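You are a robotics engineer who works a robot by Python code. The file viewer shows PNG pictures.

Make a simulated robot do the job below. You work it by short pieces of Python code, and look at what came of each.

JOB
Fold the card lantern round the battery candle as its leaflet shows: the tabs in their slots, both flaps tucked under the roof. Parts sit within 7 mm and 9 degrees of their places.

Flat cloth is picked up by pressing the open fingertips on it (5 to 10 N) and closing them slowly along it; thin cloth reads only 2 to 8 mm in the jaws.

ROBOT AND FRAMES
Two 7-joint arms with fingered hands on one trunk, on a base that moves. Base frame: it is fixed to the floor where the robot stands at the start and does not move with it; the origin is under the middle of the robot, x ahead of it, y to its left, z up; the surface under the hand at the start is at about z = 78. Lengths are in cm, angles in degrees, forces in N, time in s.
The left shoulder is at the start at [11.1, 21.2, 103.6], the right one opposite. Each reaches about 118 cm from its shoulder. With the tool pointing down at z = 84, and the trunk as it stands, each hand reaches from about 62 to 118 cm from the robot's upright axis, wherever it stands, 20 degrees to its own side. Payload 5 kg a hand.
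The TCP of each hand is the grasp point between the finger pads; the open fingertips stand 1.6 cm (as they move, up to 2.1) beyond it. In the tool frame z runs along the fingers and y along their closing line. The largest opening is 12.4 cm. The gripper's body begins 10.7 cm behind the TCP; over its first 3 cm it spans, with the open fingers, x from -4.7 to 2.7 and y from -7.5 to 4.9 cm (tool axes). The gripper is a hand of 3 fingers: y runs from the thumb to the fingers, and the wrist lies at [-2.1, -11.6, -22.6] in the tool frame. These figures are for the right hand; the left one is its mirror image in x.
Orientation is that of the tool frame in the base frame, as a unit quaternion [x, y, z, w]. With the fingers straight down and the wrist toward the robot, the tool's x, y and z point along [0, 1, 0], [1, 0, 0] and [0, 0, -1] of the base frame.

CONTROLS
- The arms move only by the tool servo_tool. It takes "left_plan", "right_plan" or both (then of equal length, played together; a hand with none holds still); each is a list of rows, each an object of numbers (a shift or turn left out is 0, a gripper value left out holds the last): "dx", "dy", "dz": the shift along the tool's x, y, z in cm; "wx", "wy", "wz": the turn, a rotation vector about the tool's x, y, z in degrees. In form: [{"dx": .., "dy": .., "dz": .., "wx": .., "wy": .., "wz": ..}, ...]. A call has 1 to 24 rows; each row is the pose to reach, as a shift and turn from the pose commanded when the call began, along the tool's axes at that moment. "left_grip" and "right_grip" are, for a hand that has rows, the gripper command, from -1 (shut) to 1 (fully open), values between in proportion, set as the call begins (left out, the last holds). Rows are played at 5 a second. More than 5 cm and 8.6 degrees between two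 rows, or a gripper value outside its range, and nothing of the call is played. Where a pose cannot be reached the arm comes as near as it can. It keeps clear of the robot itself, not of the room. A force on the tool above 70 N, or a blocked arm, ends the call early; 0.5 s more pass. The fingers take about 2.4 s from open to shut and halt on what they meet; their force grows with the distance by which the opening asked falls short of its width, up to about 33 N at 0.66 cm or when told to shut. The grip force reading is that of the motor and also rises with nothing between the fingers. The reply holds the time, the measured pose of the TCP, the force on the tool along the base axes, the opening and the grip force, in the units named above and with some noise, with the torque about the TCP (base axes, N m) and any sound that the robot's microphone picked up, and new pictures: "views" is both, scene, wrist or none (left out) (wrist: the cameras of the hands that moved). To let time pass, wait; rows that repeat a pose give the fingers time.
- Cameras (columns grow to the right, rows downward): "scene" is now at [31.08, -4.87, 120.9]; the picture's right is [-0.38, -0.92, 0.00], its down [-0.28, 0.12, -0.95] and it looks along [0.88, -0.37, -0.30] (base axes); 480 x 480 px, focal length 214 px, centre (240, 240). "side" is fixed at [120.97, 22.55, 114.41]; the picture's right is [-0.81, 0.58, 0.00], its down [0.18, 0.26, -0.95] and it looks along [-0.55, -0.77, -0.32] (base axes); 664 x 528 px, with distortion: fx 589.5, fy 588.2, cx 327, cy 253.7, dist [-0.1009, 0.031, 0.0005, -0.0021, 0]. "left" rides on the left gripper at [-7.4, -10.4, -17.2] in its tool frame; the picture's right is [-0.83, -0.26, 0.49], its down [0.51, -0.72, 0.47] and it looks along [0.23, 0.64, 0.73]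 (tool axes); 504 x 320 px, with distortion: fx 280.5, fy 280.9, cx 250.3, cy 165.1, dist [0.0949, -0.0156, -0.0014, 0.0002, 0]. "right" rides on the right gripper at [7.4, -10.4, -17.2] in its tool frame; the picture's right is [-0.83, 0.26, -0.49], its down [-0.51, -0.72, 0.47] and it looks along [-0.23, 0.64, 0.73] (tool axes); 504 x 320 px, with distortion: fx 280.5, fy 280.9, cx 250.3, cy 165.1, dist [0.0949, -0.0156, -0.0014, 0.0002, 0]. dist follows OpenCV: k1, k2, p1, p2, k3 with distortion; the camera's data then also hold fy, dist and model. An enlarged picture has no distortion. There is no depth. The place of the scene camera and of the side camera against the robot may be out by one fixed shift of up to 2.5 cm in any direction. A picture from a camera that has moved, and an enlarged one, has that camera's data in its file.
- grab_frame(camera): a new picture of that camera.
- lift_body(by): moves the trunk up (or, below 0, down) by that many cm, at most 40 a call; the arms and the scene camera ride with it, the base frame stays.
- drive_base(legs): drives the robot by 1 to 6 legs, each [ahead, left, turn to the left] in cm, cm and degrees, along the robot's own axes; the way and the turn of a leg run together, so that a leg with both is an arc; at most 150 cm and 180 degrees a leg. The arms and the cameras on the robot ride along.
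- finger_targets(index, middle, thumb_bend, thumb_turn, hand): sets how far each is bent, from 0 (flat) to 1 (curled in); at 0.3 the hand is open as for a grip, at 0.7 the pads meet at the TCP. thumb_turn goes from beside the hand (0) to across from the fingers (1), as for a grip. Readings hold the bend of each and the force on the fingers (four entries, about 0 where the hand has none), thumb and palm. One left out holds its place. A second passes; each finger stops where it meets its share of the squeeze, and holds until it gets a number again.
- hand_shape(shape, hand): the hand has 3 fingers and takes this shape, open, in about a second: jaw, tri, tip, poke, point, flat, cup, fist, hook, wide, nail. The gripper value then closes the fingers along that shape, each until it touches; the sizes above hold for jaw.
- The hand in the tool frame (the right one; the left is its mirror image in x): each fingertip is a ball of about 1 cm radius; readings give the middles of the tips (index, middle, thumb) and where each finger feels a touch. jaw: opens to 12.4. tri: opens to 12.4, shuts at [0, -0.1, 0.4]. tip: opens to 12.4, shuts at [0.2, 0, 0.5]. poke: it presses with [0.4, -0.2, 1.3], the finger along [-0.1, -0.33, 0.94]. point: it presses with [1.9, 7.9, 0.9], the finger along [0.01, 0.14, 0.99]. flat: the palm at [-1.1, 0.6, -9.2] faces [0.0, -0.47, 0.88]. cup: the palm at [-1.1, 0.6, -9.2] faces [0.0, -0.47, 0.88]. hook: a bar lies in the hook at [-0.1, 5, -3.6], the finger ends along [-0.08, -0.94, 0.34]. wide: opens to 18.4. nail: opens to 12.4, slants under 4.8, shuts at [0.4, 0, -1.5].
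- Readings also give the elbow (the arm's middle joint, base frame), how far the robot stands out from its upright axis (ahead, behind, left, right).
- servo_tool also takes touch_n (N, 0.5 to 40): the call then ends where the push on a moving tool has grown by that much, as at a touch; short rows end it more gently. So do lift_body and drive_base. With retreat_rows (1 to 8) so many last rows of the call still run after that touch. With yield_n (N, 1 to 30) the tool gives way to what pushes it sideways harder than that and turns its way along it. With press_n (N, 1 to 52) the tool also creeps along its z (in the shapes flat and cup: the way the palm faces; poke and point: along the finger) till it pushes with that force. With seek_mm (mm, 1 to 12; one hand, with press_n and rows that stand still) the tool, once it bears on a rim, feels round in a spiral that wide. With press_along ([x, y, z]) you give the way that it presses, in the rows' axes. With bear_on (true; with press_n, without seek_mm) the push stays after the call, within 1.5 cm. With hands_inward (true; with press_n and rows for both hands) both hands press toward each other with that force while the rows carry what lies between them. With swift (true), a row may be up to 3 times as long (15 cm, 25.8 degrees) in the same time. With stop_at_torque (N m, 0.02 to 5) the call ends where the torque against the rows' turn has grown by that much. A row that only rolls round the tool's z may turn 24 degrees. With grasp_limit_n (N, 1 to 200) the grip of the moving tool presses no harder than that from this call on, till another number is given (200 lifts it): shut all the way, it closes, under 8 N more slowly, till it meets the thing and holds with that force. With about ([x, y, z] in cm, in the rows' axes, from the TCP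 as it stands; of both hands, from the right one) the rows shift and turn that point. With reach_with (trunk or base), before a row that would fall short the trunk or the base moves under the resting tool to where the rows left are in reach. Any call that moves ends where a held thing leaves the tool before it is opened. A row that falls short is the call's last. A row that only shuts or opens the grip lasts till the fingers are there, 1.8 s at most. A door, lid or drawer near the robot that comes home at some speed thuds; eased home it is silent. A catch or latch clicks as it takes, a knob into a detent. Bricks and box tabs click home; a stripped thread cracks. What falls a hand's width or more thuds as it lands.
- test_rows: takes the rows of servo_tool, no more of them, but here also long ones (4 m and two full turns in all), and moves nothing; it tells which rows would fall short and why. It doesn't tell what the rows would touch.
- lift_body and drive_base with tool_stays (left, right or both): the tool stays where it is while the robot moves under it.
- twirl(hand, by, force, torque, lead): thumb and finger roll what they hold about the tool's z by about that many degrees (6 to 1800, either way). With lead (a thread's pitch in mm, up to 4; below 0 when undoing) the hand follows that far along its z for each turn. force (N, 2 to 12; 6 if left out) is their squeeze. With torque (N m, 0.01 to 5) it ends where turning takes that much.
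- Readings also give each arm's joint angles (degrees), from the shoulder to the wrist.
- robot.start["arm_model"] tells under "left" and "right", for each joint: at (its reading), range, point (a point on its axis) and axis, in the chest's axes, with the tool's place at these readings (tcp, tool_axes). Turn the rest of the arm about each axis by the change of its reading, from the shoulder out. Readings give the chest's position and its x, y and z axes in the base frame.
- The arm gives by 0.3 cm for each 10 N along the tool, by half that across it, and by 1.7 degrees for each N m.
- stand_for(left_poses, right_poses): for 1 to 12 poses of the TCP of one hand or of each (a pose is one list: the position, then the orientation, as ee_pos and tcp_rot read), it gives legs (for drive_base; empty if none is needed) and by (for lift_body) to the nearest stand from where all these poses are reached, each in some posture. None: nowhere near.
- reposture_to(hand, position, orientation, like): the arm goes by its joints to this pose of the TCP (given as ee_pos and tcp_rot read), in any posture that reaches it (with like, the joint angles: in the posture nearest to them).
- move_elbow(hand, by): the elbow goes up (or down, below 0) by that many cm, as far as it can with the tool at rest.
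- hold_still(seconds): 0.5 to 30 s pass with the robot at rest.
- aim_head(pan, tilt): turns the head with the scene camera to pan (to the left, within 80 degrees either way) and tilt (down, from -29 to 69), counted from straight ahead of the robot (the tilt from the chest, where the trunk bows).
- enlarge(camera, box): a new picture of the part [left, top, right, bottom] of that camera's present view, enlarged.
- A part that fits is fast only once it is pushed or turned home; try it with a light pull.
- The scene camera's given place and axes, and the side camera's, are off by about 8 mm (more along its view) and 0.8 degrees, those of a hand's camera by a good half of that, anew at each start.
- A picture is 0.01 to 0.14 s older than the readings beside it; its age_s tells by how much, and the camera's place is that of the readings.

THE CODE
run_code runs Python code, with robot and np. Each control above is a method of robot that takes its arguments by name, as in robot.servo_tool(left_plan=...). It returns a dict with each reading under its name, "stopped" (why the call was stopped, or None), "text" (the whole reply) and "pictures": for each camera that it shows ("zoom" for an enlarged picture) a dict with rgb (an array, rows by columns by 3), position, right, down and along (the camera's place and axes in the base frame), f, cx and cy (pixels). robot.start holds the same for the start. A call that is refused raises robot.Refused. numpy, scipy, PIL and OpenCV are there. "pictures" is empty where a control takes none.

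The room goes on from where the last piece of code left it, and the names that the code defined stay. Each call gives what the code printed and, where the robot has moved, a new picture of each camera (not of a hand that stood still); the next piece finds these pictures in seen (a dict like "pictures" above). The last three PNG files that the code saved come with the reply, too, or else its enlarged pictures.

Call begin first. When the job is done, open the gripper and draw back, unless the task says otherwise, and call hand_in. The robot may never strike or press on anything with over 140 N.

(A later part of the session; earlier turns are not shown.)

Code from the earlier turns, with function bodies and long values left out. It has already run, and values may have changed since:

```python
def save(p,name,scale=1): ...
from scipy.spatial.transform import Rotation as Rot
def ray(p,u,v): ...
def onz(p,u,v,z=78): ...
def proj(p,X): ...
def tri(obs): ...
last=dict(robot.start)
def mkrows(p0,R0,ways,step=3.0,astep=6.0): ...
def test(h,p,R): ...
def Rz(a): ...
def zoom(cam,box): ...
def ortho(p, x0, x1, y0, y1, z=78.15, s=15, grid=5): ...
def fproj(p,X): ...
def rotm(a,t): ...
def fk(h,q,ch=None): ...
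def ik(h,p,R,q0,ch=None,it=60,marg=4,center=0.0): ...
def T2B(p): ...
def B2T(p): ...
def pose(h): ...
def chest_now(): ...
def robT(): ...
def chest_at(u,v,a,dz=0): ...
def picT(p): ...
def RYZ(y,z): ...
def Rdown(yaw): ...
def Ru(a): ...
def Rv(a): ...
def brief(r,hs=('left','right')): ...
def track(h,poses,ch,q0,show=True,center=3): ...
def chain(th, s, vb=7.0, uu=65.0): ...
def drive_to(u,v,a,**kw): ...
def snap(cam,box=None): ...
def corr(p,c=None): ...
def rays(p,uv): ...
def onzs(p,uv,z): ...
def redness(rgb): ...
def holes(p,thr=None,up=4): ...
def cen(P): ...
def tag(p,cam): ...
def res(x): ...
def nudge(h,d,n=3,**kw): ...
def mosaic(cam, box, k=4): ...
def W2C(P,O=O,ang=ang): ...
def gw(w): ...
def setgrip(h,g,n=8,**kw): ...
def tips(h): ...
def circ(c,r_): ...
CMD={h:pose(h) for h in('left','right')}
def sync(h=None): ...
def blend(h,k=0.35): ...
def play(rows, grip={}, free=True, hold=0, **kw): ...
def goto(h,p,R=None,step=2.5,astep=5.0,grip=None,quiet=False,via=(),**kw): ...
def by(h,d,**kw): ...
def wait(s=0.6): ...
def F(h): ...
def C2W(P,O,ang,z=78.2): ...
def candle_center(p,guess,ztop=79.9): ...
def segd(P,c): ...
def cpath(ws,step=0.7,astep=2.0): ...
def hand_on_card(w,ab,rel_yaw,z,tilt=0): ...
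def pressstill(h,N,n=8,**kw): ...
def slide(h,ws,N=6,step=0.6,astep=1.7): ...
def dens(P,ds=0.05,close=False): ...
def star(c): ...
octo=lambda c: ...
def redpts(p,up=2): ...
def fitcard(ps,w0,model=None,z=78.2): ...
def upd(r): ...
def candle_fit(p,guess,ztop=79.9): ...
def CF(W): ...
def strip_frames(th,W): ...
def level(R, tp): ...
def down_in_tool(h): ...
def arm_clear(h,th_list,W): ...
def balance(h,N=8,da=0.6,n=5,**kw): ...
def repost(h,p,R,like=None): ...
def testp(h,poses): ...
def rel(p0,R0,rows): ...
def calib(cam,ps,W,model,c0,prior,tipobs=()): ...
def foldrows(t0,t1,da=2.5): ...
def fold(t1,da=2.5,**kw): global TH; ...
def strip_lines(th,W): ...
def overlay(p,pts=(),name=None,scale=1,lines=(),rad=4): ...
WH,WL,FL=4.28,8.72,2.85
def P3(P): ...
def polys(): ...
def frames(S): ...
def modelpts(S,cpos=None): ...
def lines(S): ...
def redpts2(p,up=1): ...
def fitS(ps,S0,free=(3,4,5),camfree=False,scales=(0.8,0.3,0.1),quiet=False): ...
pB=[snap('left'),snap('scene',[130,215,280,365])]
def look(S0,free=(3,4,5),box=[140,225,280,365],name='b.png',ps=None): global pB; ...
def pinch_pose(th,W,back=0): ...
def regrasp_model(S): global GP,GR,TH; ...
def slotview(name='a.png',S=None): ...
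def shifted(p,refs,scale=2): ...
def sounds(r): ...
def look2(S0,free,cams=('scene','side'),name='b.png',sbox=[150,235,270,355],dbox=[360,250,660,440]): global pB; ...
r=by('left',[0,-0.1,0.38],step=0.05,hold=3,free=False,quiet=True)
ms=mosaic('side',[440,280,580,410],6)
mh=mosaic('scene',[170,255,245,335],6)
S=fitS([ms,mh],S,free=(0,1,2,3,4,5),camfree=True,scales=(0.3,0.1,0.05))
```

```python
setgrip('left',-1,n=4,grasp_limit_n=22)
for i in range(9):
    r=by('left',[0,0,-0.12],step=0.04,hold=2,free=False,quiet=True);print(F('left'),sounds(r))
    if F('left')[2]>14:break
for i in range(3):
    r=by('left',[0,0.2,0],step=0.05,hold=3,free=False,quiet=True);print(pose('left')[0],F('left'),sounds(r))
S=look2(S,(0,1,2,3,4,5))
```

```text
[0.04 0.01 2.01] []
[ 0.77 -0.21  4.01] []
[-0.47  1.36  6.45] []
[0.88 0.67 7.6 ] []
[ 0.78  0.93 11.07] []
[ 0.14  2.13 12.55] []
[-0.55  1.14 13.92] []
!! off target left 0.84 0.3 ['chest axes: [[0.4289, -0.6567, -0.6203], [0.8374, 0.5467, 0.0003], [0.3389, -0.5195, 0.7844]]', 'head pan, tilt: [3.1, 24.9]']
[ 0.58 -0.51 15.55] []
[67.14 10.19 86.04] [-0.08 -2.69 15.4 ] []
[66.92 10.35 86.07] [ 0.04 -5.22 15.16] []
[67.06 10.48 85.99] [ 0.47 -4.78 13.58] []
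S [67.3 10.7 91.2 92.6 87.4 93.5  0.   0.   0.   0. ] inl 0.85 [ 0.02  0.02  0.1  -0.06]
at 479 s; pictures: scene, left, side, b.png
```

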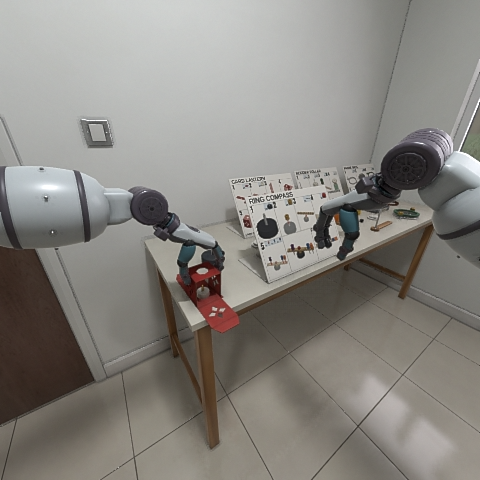

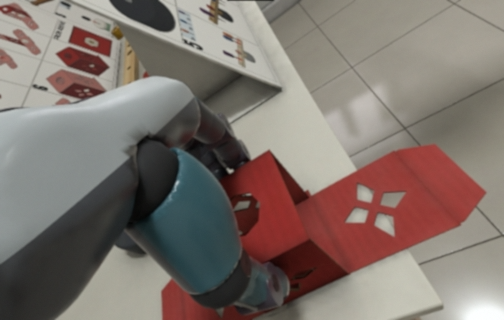

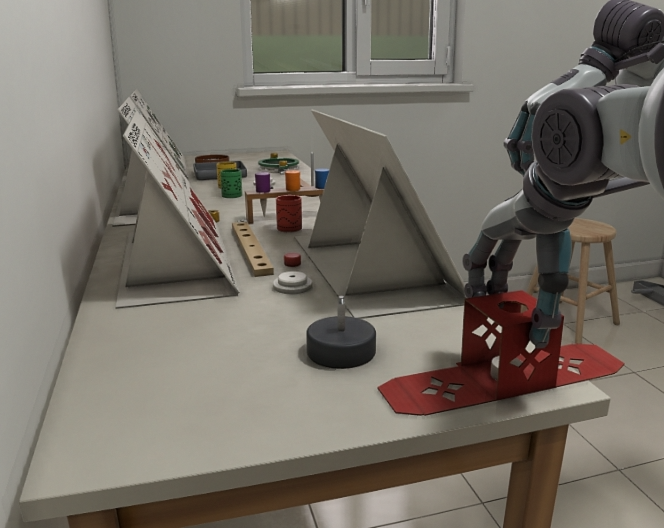

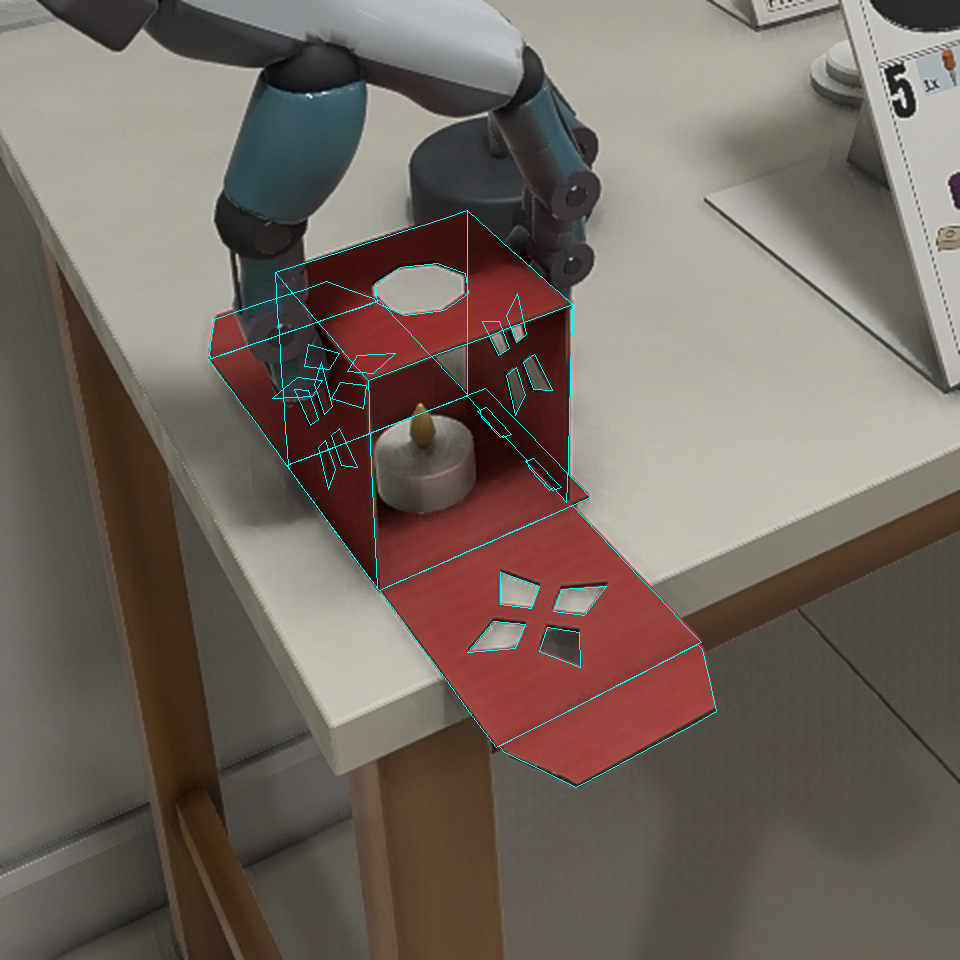

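```python
by('left',[0,-0.15,0],step=0.05,hold=1,free=False,quiet=True)
for i in range(10):
    r=by('left',[0,0,0.1],step=0.05,hold=2,free=False,quiet=True);print(F('left'),end=' ')
    if F('left')[2]<1.0:break
setgrip('left',-1,n=4,grasp_limit_n=9)
S=look2(S,(0,1,2),name=None);W=S[:3].copy()
def carry(h,W0,W1,dz=0,astep=1.5,step=0.3):
    p0,R0=CMD[h];rows=[]
    W0,W1=np.array(W0,float),np.array(W1,float);n=int(np.ceil(max(np.linalg.norm((W1-W0)[:2])/step,abs(W1[2]-W0[2])/astep)*1.3))+2
    for i in range(1,n+1):
        t=i/n;t=0.5*t+0.5*(0.5-0.5*np.cos(np.pi*t));w=W0+(W1-W0)*t;Rw=Rz(w[2]-W0[2])
        rows.append((np.r_[w[:2],dz*t]+Rw.apply(p0-np.r_[W0[:2],0]),Rw*R0))
    r=play({h:rows},free=False,hold=2);print(F(h),r['stopped'],sounds(r));return r
r=carry('left',W,(67.3,9.6,135),dz=0.1)
S[:3]=(67.3,9.6,135);S=look2(S,(0,1,2),sbox=[140,230,280,370])
```

```text
[ 0.74 -1.44 14.47] [-0.25 -2.82 12.45] [ 0.85 -1.58 10.91] [-0.14 -3.09  9.  ] [ 0.34 -2.08  7.85] [ 0.02 -1.92  5.85] [ 0.41 -1.71  4.56] [-0.46 -0.93  2.72] !! off target left 0.8 0.3 ['chest axes: [[0.4295, -0.6577, -0.6188], [0.8373, 0.5467, 0.0], [0.3383, -0.5182, 0.7855]]', 'head pan, tilt: [3.1, 24.9]']
[-0.62 -0.22  1.22] [-0.42 -0.31  0.41] S [67.3 10.9 90.7 92.6 87.4 93.5  0.   0.   0.   0. ] inl 0.84 [ 0.02  0.    0.13 -0.09]
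[ 0.23 -0.15 -0.35] None []
S [ 67.2   9.6 135.2  92.6  87.4  93.5   0.    0.    0.    0. ] inl 0.74 [-0.32 -0.11  0.05 -0.09]
at 500 s; pictures: scene, left, side, b.png
```

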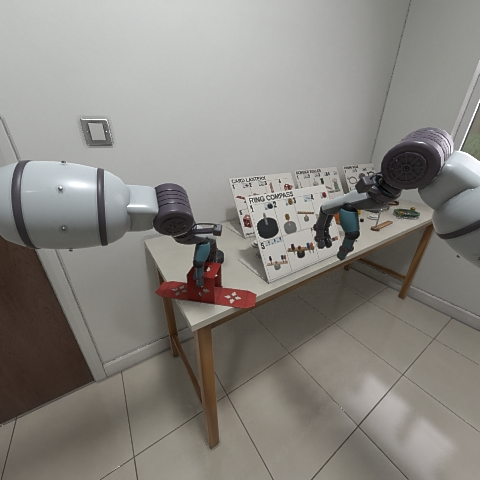

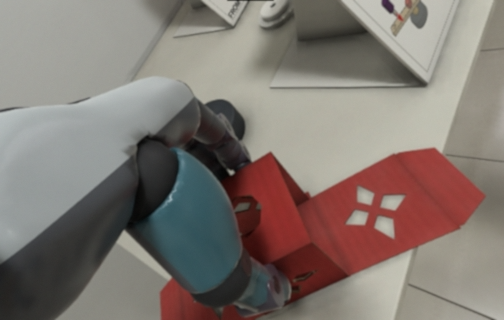

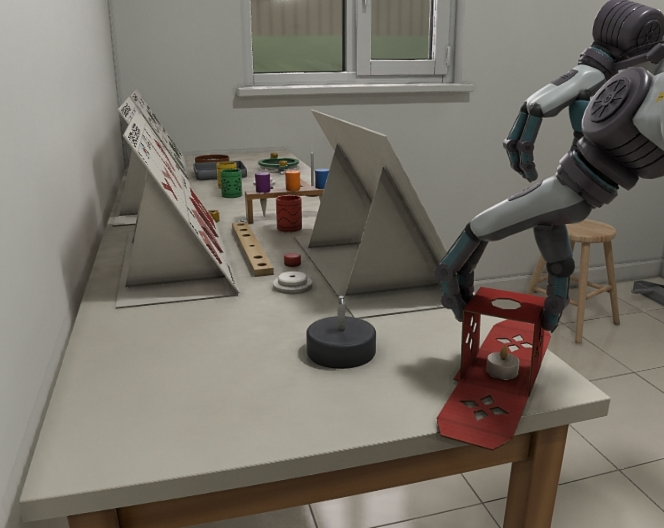

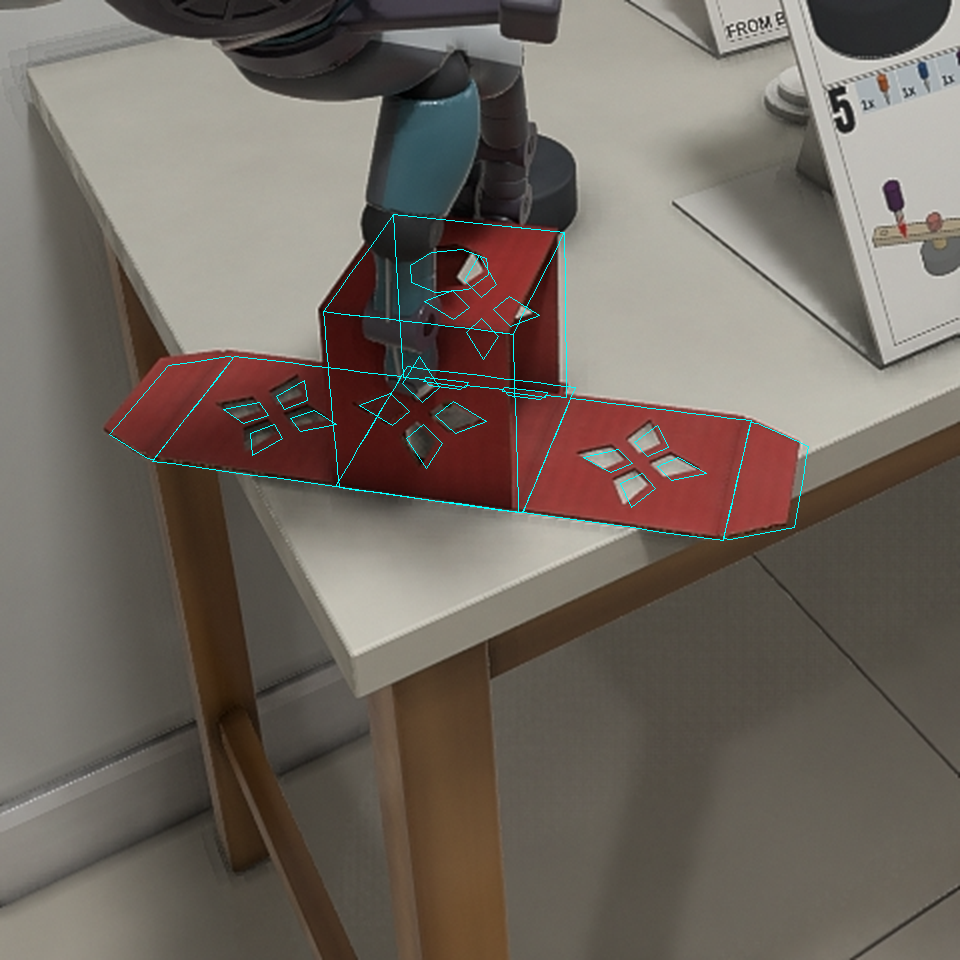

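```python
r=carry('left',(67.2,9.6,135.2),(67.3,8.7,180))
r=by('left',[0,0,-0.7],step=0.05,touch_n=1.2,free=False);print(F('left'))
setgrip('left',gw(10.5),n=8)
by('left',[0,0,7],step=1,quiet=True)
goto('left',[70,22,98],Rdown(-70));wait()
S[:3]=(67.3,8.7,180)
ms=mosaic('side',[430,280,600,450],4);mh=snap('scene',[150,235,270,355]);ml=snap('left',[240,40,504,220])
S=fitS([ms,mh,ml],S,free=(0,1,2,3,4,5),camfree=True);W=S[:3].copy()
def candle_lines(W,ab=(0,0)):
    c=C2W([ab],W[:2],W[2])[0];return [circ(c,1.9),circ(c+[0,0,1.7],1.9),np.array([c+[0,0,1.7],c+[0,0,3.64]])]
overlay(ms,[],'a.png',1.4,lines(S)+candle_lines(W));overlay(ml,[],'b.png',2,lines(S)+candle_lines(W))
```

```text
[ 0.09  0.74 -0.24] None []
left T [67.68  8.67 86.11] y [1.   0.01 0.  ] z [ 0. -0. -1.] F [-0.09 -0.35  0.1 ] w 7.66 ff [5.8, 3.5, 0.0, 0.0, 10.0, 0.1] 
   q [148.0, 34.7, -111.3, 104.2, 67.9, -86.6, 107.4] elb [ 61.83  53.64 117.88]
STOPPED stopped in row 6 (left hand): the force on the tool changed by as much as was asked; the commanded pose now lies on the row's line, as far along as the tool got
[-0.09 -0.35  0.1 ]
left T [70.07 21.94 98.17] y [ 0.33 -0.94  0.  ] z [ 0.  0. -1.] F [-0.63  1.15  0.1 ] w 10.52 ff [0.0, 0.1, 0.0, 0.1, 0.0, 0.0] 
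   q [150.1, 62.6, -97.4, 107.6, 95.3, -62.2, 13.0] elb [ 58.89  76.5  113.4 ]
S [ 67.5   8.7 181.1  91.7  87.8  93.3   0.    0.    0.    0. ] inl 0.86 [ 0.22 -0.03 -0.05  0.07 -0.05  0.09]
at 519 s; pictures: scene, left, side, a.png, b.png
```

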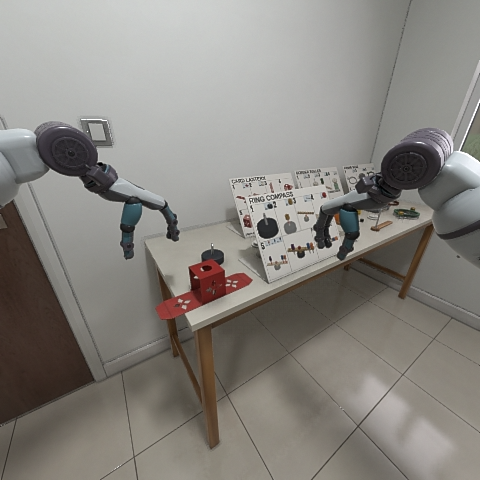

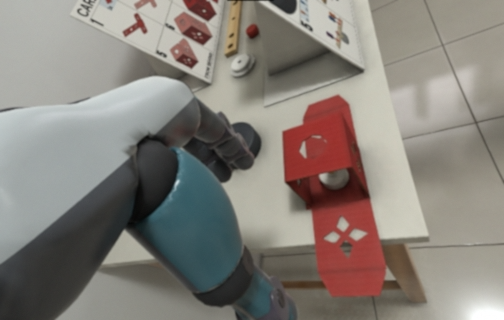

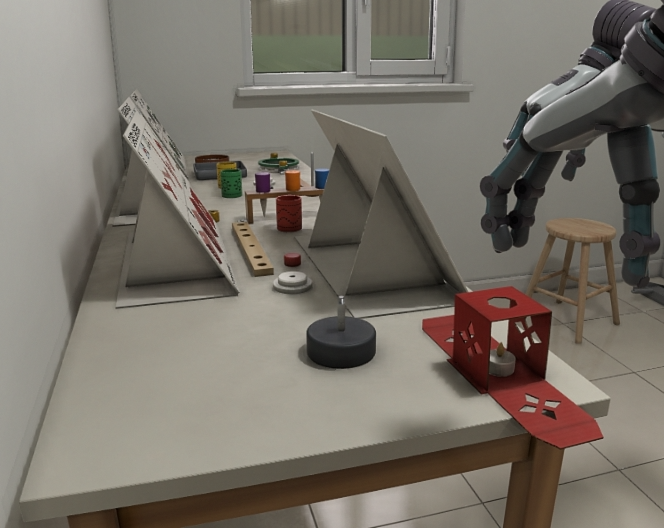

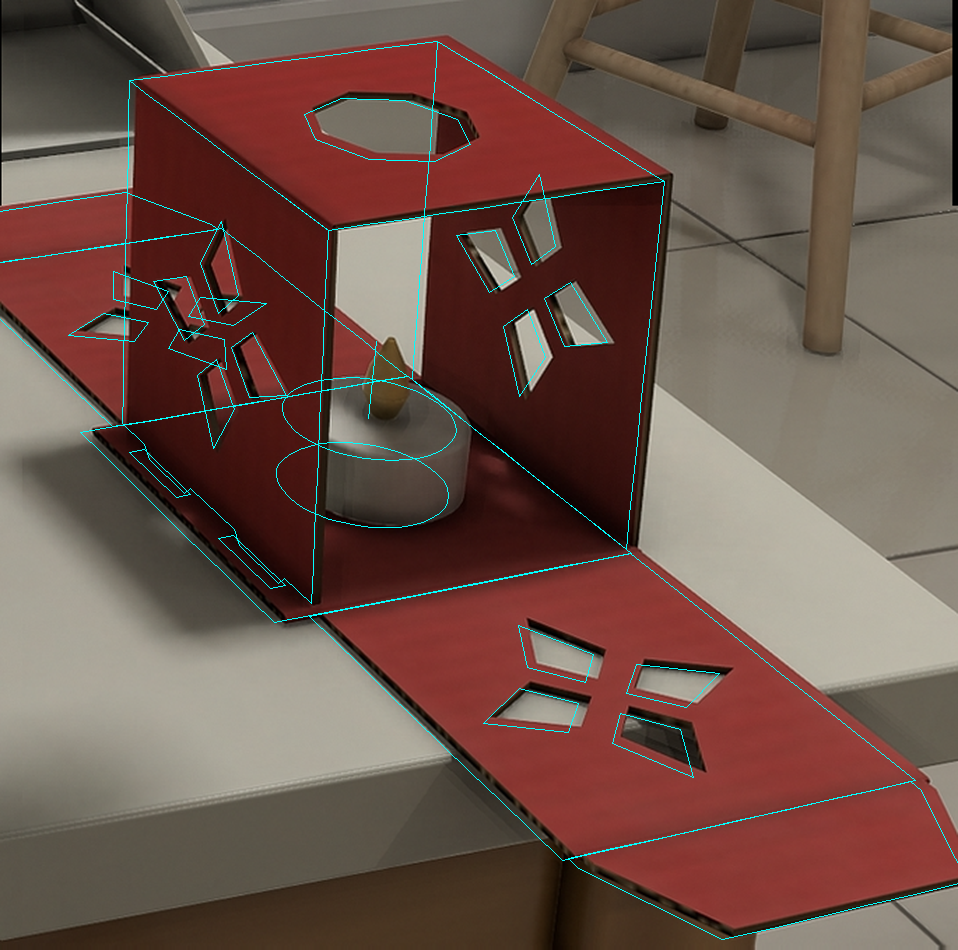

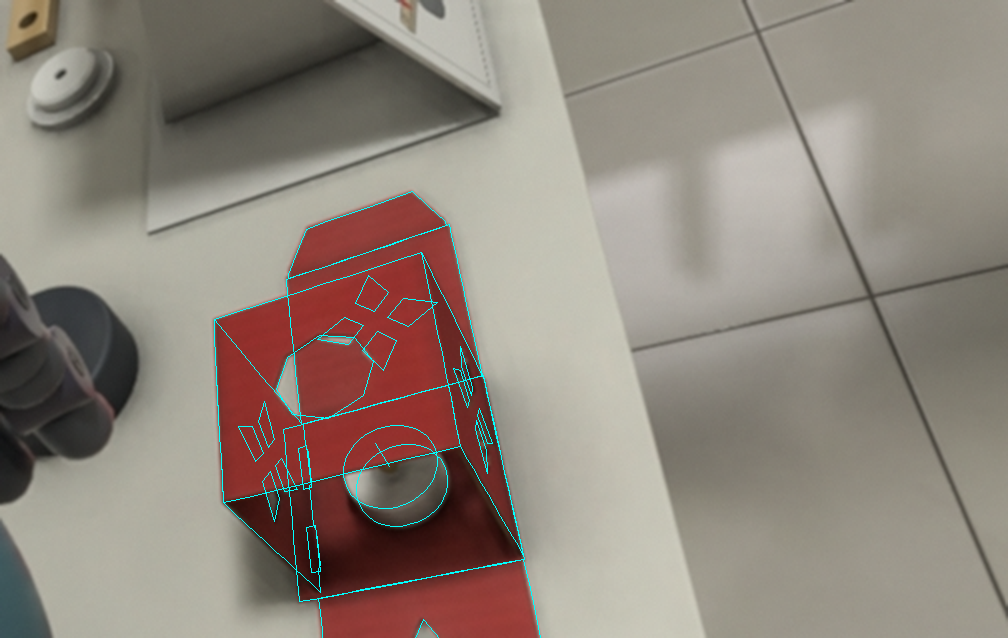

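```python
def WF(sg):
    o,Rw=CF(W);R0=Rw*Rz(90*sg);return o+R0.apply([WH,0,0]),R0     # x outward, y lateral, z up
def w2t(sg,r_,lat,z): o,R0=WF(sg);return o+R0.apply([r_,lat,z])
def t2w(sg,P): o,R0=WF(sg);return R0.inv().apply(np.array(P)-o)
def Rfront(sg,pitch):
    o,R0=WF(sg);c,s=np.cos(np.radians(pitch)),np.sin(np.radians(pitch));return R0*RYZ([-s,0,c],[-c,0,-s])
def fmid(h): t=np.array(last[h+'_fingertips']);return (t[0]+t[1])/2
def at_fingers(h,sg,r_,z,pitch,lat=0):
    R=Rfront(sg,pitch);return w2t(sg,r_,lat,z)-R.apply(fmid(h)),R
sg=-1
setgrip('left',gw(4.5),n=9);print(last['left_fingertips'],last['right_fingertips'])
ch=chest_now()
track('left',[at_fingers('left',sg,*a) for a in[(18,4,20),(16,-2,0),(10.8,-1.5,0),(9,2.3,0),(5,8.8,0),(1,9.5,26)]],ch,last['left_joint angles'])
p,R=at_fingers('left',sg,19,6,25);test('left',p,R)
goto('left',[70,34,94],Rdown(-85),quiet=True)
goto('left',p,R)
goto('left',*at_fingers('left',sg,17,-2,0))
```

```text
[[-0.93, 3.2, 0.52], [1.61, 3.18, 0.46], [-0.01, -3.45, 0.3]] [[0.85, 3.14, 0.5], [-1.61, 3.13, 0.51], [-0.1, -3.12, 0.31]]
[66.7 32.6 79.3] q [ 105.   83. -101.  108.   48.   53.   24.] err 0.00 elb [ 50.  90. 100.] wr [68. 58. 76.]
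[66.8 29.5 72.9] q [ 86.  68. -92.  93.  53.  78.  15.] err 0.00 elb [54. 83. 90.] wr [68. 52. 61.]
[66.9 24.3 73.4] q [ 83.  64. -84.  92.  52.  72.  15.] err 0.00 elb [54. 80. 87.] wr [69. 47. 62.]
[66.9 22.5 77.2] q [ 81.  64. -78.  96.  51.  66.  16.] err 0.00 elb [54. 81. 87.] wr [69. 45. 66.]
[67.  18.5 83.7] q [ 83.  64. -72. 101.  53.  58.  16.] err 0.00 elb [55. 80. 88.] wr [69. 41. 72.]
[67.  15.9 84.9] q [ 95.  70. -75. 109.  45.  26.  29.] err 0.00 elb [55. 82. 94.] wr [69. 41. 84.]
every row is in reach
left fingertips at the last pose, as now bent (base frame): [[72.7, 7.6, 84.0], [75.1, 6.8, 84.0], [74.5, 10.1, 78.1]]
left T [66.8  33.79 81.41] y [ 0.   -0.43  0.91] z [ 0.02 -0.9  -0.42] F [0.32 0.01 0.7 ] w 4.6 ff [0.1, 0.1, 0.0, 0.0, 0.0, 0.1] 
   q [35.1, 30.1, 22.3, 111.1, 120.6, -58.1, -66.6] elb [31.43 77.13 63.72]
left T [66.67 30.47 72.93] y [0.01 0.   1.  ] z [ 0.02 -1.    0.  ] F [ 0.5   0.08 -0.4 ] w 4.6 ff [0.1, 0.0, 0.0, 0.1, 0.1, 0.1] 
   q [39.9, 10.1, 24.3, 93.6, 134.9, -72.5, -91.1] elb [25.24 62.84 57.68]
at 532 s; pictures: scene, left, side
```

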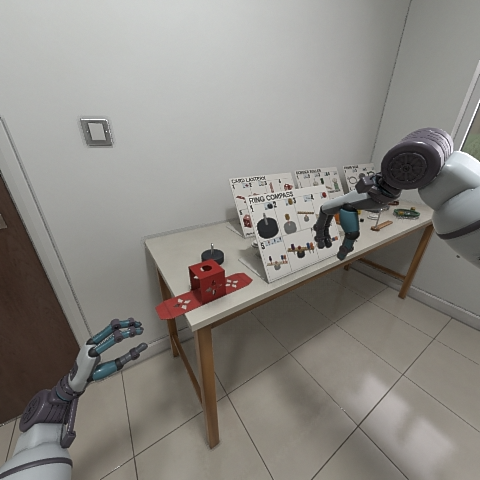

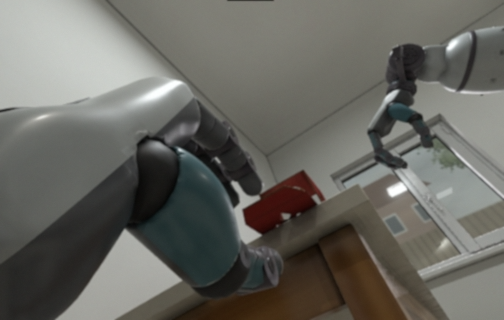

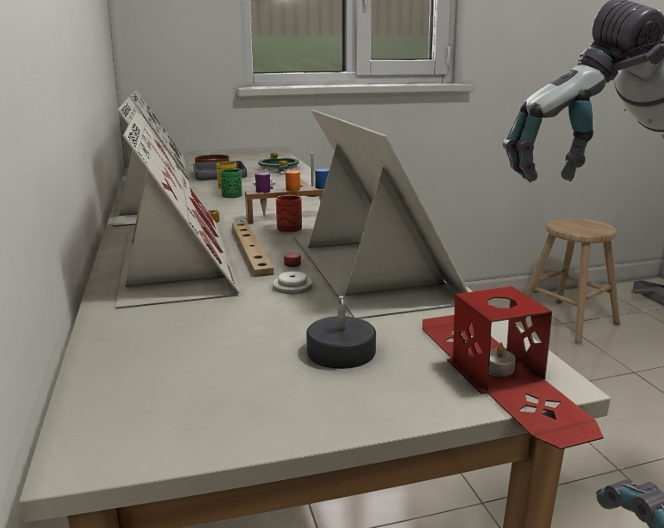

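```python
def anvil_pose(h,sg,r0=3.9,lean=6):
    o,R0=WF(sg);yaw=W[2]-180
    R=Rot.from_rotvec(R0.apply([0,np.radians(lean),0]))*Rdown(yaw)
    R,dz=level(R,np.array(last[h+'_fingertips']))
    return w2t(sg,r0,0,0.1+1.05-dz),R
pa,Ra=anvil_pose('right',sg);print(pa,Ra.as_matrix()[:,2])
goto('right',[52,5,100],Rdown(0),quiet=True)
goto('right',pa+[0,1.5,13],Ra)
goto('right',pa+[0,0.3,2],Ra,step=1,hold=2)
print(t2w(sg,tips('right')))
zr=snap('right');S=fitS([zr],S,free=(0,1,2));overlay(zr,tips('right'),'a.png',2,lines(S))
```

```text
[67.34 16.92 79.69] [ 0.05 -0.1  -0.99]
right T [67.39 18.41 92.8 ] y [1.   0.02 0.05] z [ 0.05 -0.1  -0.99] F [ 0.04 -0.41  0.4 ] w 4.31 ff [0.0, 0.0, 0.0, 0.1, 0.1, 0.1] 
   q [117.6, 10.3, -64.7, 98.3, 51.1, -87.9, 37.6] elb [24.22 -8.66 97.26]
right T [67.25 17.23 81.83] y [1.   0.02 0.05] z [ 0.05 -0.1  -0.99] F [0.  0.  1.2] w 4.31 ff [0.0, 0.0, 0.1, 0.0, 0.0, 0.0] 
   q [109.8, 13.0, -69.0, 99.6, 44.3, -81.5, 37.8] elb [21.89 -9.28 90.49]
[[ 5.01 -3.09  3.29]
 [ 2.56 -3.07  3.54]
 [ 4.08  3.18  3.29]]
S [ 67.2   8.9 180.4  91.7  87.8  93.3   0.    0.    0.    0. ] inl 0.69 []
at 541 s; pictures: scene, right, left, side, a.png
```

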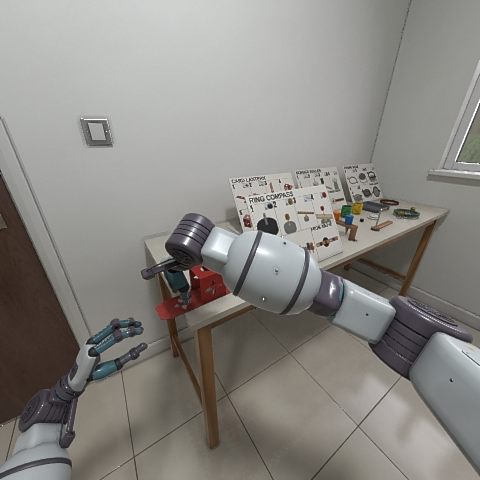

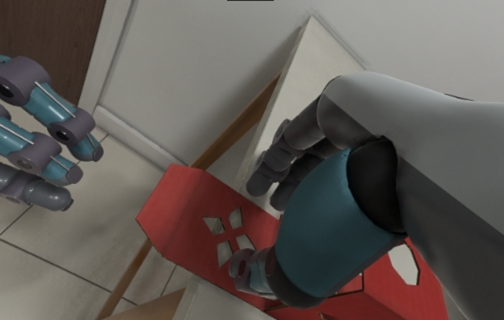

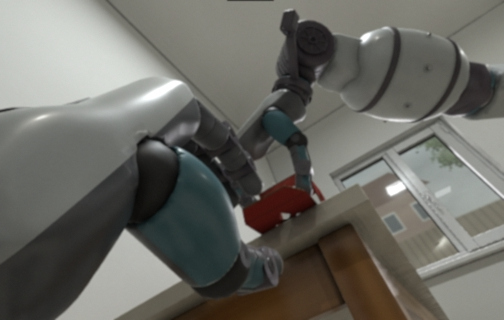

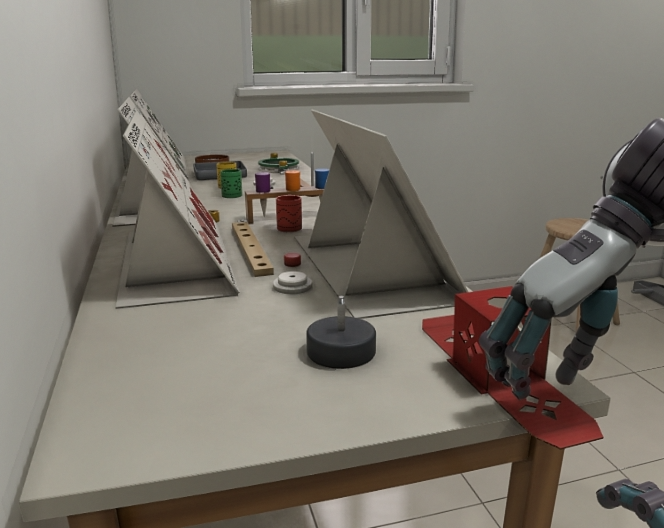

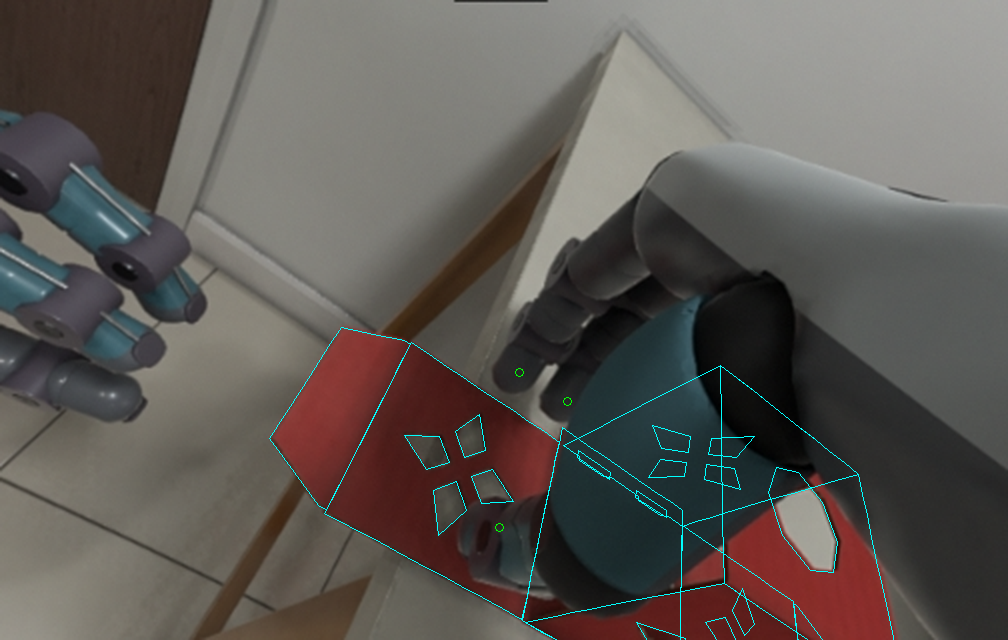

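```python
W=np.array([67.35,8.8,180.7]);S[:3]=W
pa,Ra=anvil_pose('right',sg,r0=3.7)
goto('right',pa+[0,0,0.7],Ra,step=0.4,quiet=True)
by('right',[0,0,-1.3],step=0.1,touch_n=2,quiet=True)
pressstill('right',9,press_along=down_in_tool('right'));balance('right',9)
pressstill('right',9,press_along=down_in_tool('right'),bear_on=True);print(t2w(sg,tips('right')))
def flapc(phi,psi,s,R=1.05):
    f,t=np.radians(phi),np.radians(phi+psi)
    return WL*np.array([np.cos(f),np.sin(f)])+s*np.array([np.cos(t),np.sin(t)])+R*np.array([np.sin(t),-np.cos(t)])
def pushflap(h,p0,p1,s=2.1,da=4,**kw):
    n=int(np.ceil(abs(p1-p0)/da));rows=[at_fingers(h,sg,*flapc(0,p0+(p1-p0)*i/n,s),0) for i in range(1,n+1)]
    r=play({h:rows},hold=3,free=False,**kw);print(p1,t2w(sg,tips(h))[:2].ravel(),F(h),last[h+'_finger forces'],r['stopped'],sounds(r));return r
goto('left',*at_fingers('left',sg,14,-2.8,0),quiet=True)
goto('left',*at_fingers('left',sg,11,-2.8,0),step=0.6,quiet=True)
goto('left',*at_fingers('left',sg,*flapc(0,-15,2.1),0),step=0.4,quiet=True)
pushflap('left',-15,55)
S[9]=55;S=look2(S,(0,1,2,8,9),cams=('right','side'),dbox=[440,290,660,470]);save(pB[1],'a.png',1.4)
```

```text
[67.39 16.82 80.04] [ 0.42 -0.18  7.98] [0.11, 0.33, -0.01] [0.0, 0.1, 0.0, 0.1, 10.3, 0.1] ['right_touch: [-, -, [0.43, -3.75, 1.59]]']
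bal [0.0, 0.0, 0.0, 0.0, 8.4, 0.0]
bal [0.0, 0.0, 0.1, 0.0, 7.3, 0.1]
bal [1.3, 0.0, 0.0, 0.1, 7.5, 0.1]
bal [2.8, 0.1, 0.1, 0.1, 0.1, 0.1]
bal [7.0, 0.0, 0.0, 0.0, 0.0, 0.0]
[67.52 16.84 79.82] [ 2.27 -0.18  9.34] [0.02, -0.2, -0.09] [6.8, 0.0, 0.1, 0.1, 2.4, 0.0] ['right_touch: [[1.39, 3.33, 1.52], -, [-0.04, -3.61, 1.51]]']
[[ 4.64 -3.5   1.21]
 [ 2.17 -3.49  1.48]
 [ 3.64  3.06  1.25]]
55 [10.93  1.3   1.01 10.89 -1.28  1.11] [-0.06  0.98 -1.87] [2.0, 0.0, 0.0, 0.0, 0.1, 0.1] None []
S [ 67.8   8.9 179.2  91.7  87.8  93.3   0.    0.    0.   54.3] inl 0.62 [-0.06 -0.03  0.01  0.  ]
at 563 s; pictures: scene, right, left, side, b.png, a.png
```

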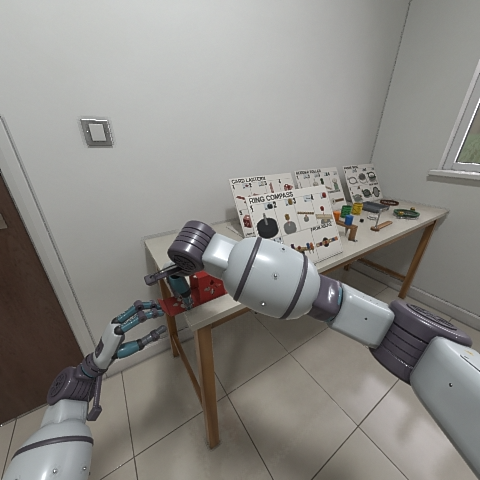

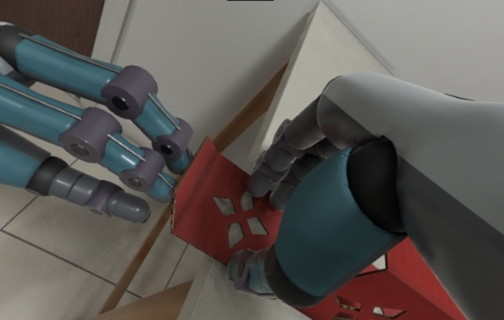

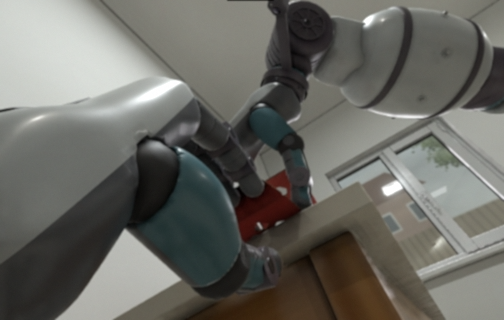

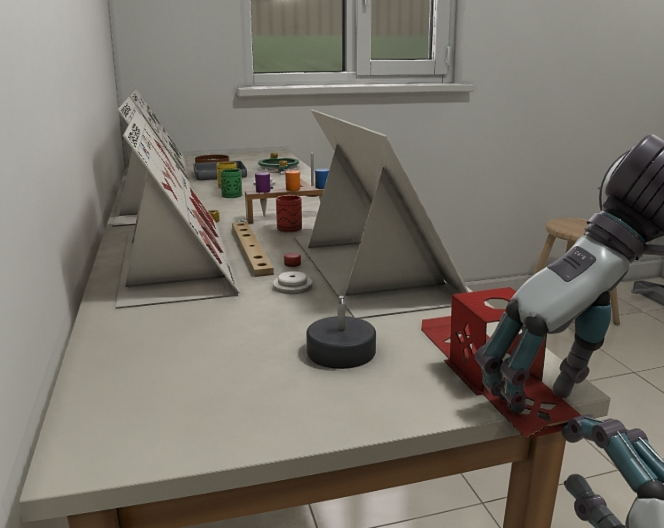

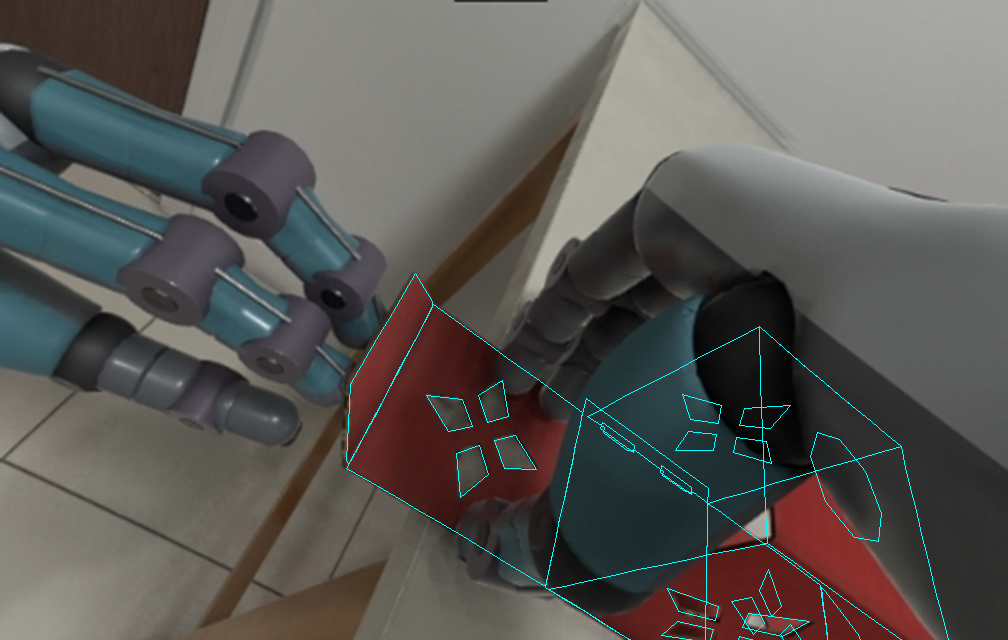

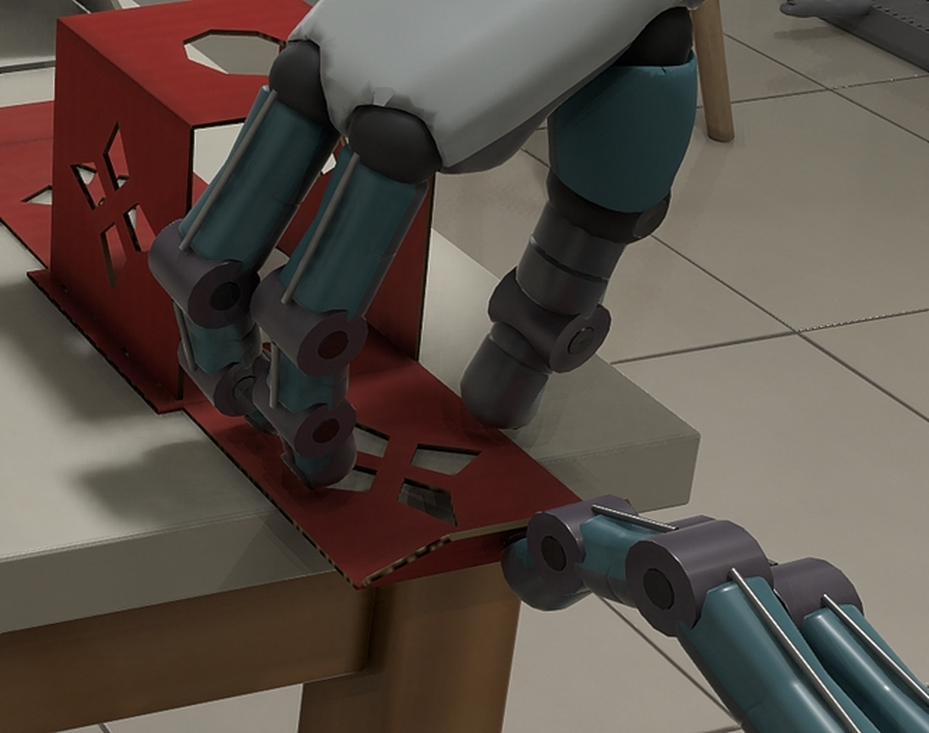

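```python
W=S[:3].copy()
pushflap('left',55,90)
S[9]=90;S=look2(S,(0,1,2,8,9),cams=('right','side'),dbox=[440,290,660,470],name=None);W=S[:3].copy()
pushflap('left',90,108,da=3)
S[9]=108;S=look2(S,(0,1,2,8,9),cams=('right','side'),dbox=[440,290,660,470]);overlay(pB[1],[],'a.png',1.4,lines(S));print(last['right_finger forces'])
```

```text
90 [ 9.9   1.08  1.95 10.01 -1.28  1.97] [ 0.1   1.88 -0.34] [0.1, 1.5, 0.1, 0.0, 0.0, 0.0] None []
S [ 68.6   8.7 183.5  91.7  87.8  93.3   0.    0.   -0.   85.2] inl 0.62 [-0.08  0.1   0.15 -0.  ]
108 [ 9.12  1.22  2.39  9.13 -1.16  2.43] [ 0.01  0.98 -0.28] [0.0, 1.2, 0.0, 0.0, 0.1, 0.1] None []
S [ 68.8   8.6 183.8  91.7  87.8  93.3   0.    0.   -0.3 108.6] inl 0.56 [-0.09  0.04  0.26 -0.03]
[9.1, 0.0, 0.0, 0.1, 0.1, 0.1]
at 568 s; pictures: scene, left, side, b.png, a.png
```

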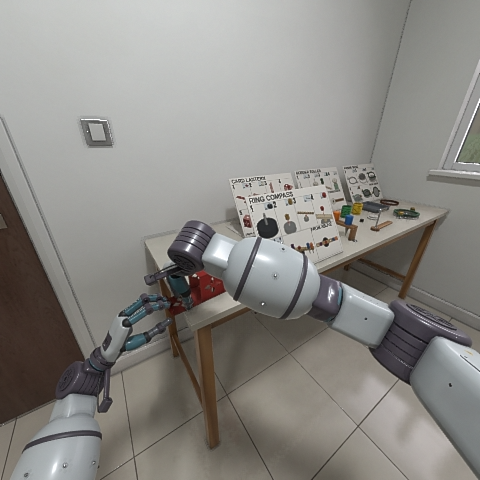

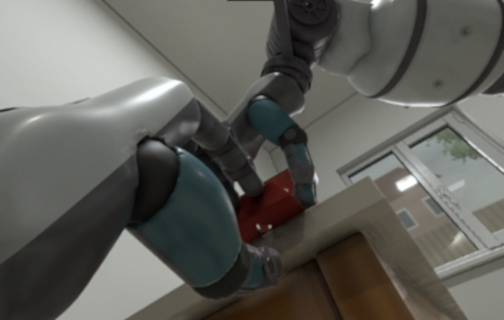

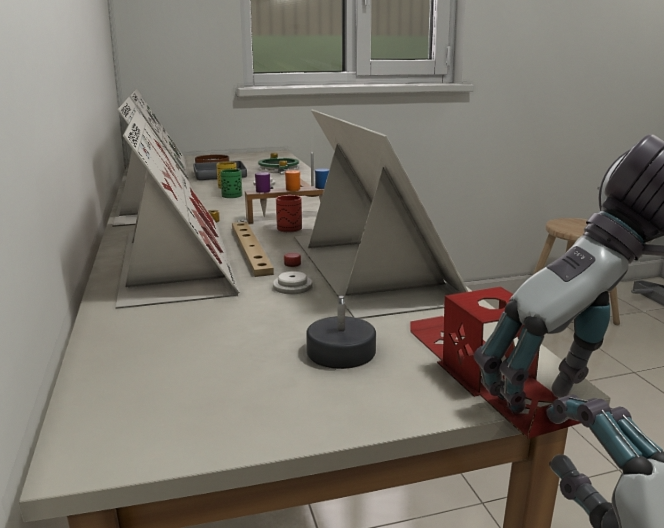

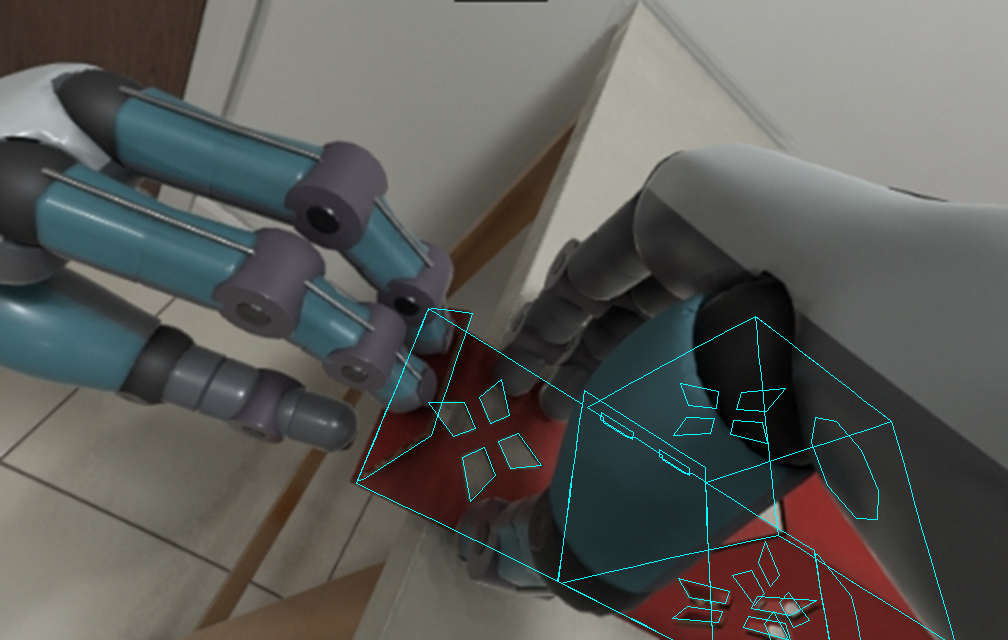

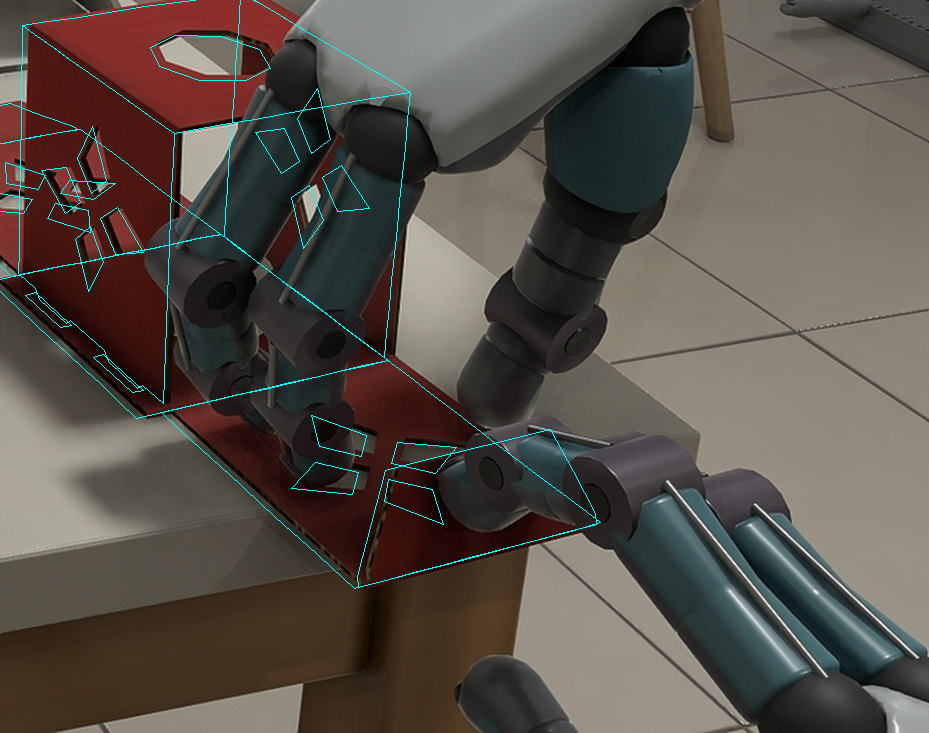

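```python
W=S[:3].copy()
goto('left',*at_fingers('left',sg,13.5,2.0,0),step=0.4,quiet=True)
sync('right');by('right',[0,0.1,0.8],step=0.15,quiet=True);by('right',[0,1.2,11.5],step=1.2,quiet=True,grip=gw(4.4))
wait()
S[9]=70;S=look2(S,(0,1,2,8,9),cams=('right','side'),dbox=[420,280,640,460]);overlay(pB[1],[],'a.png',1.4,lines(S)+candle_lines(S[:3]))
```

```text
S [ 68.6   8.8 184.   91.7  87.8  93.3   0.    0.    0.2  68.9] inl 0.72 [ 0.    0.18  0.11 -0.07]
at 576 s; pictures: scene, right, left, side, b.png, a.png
```

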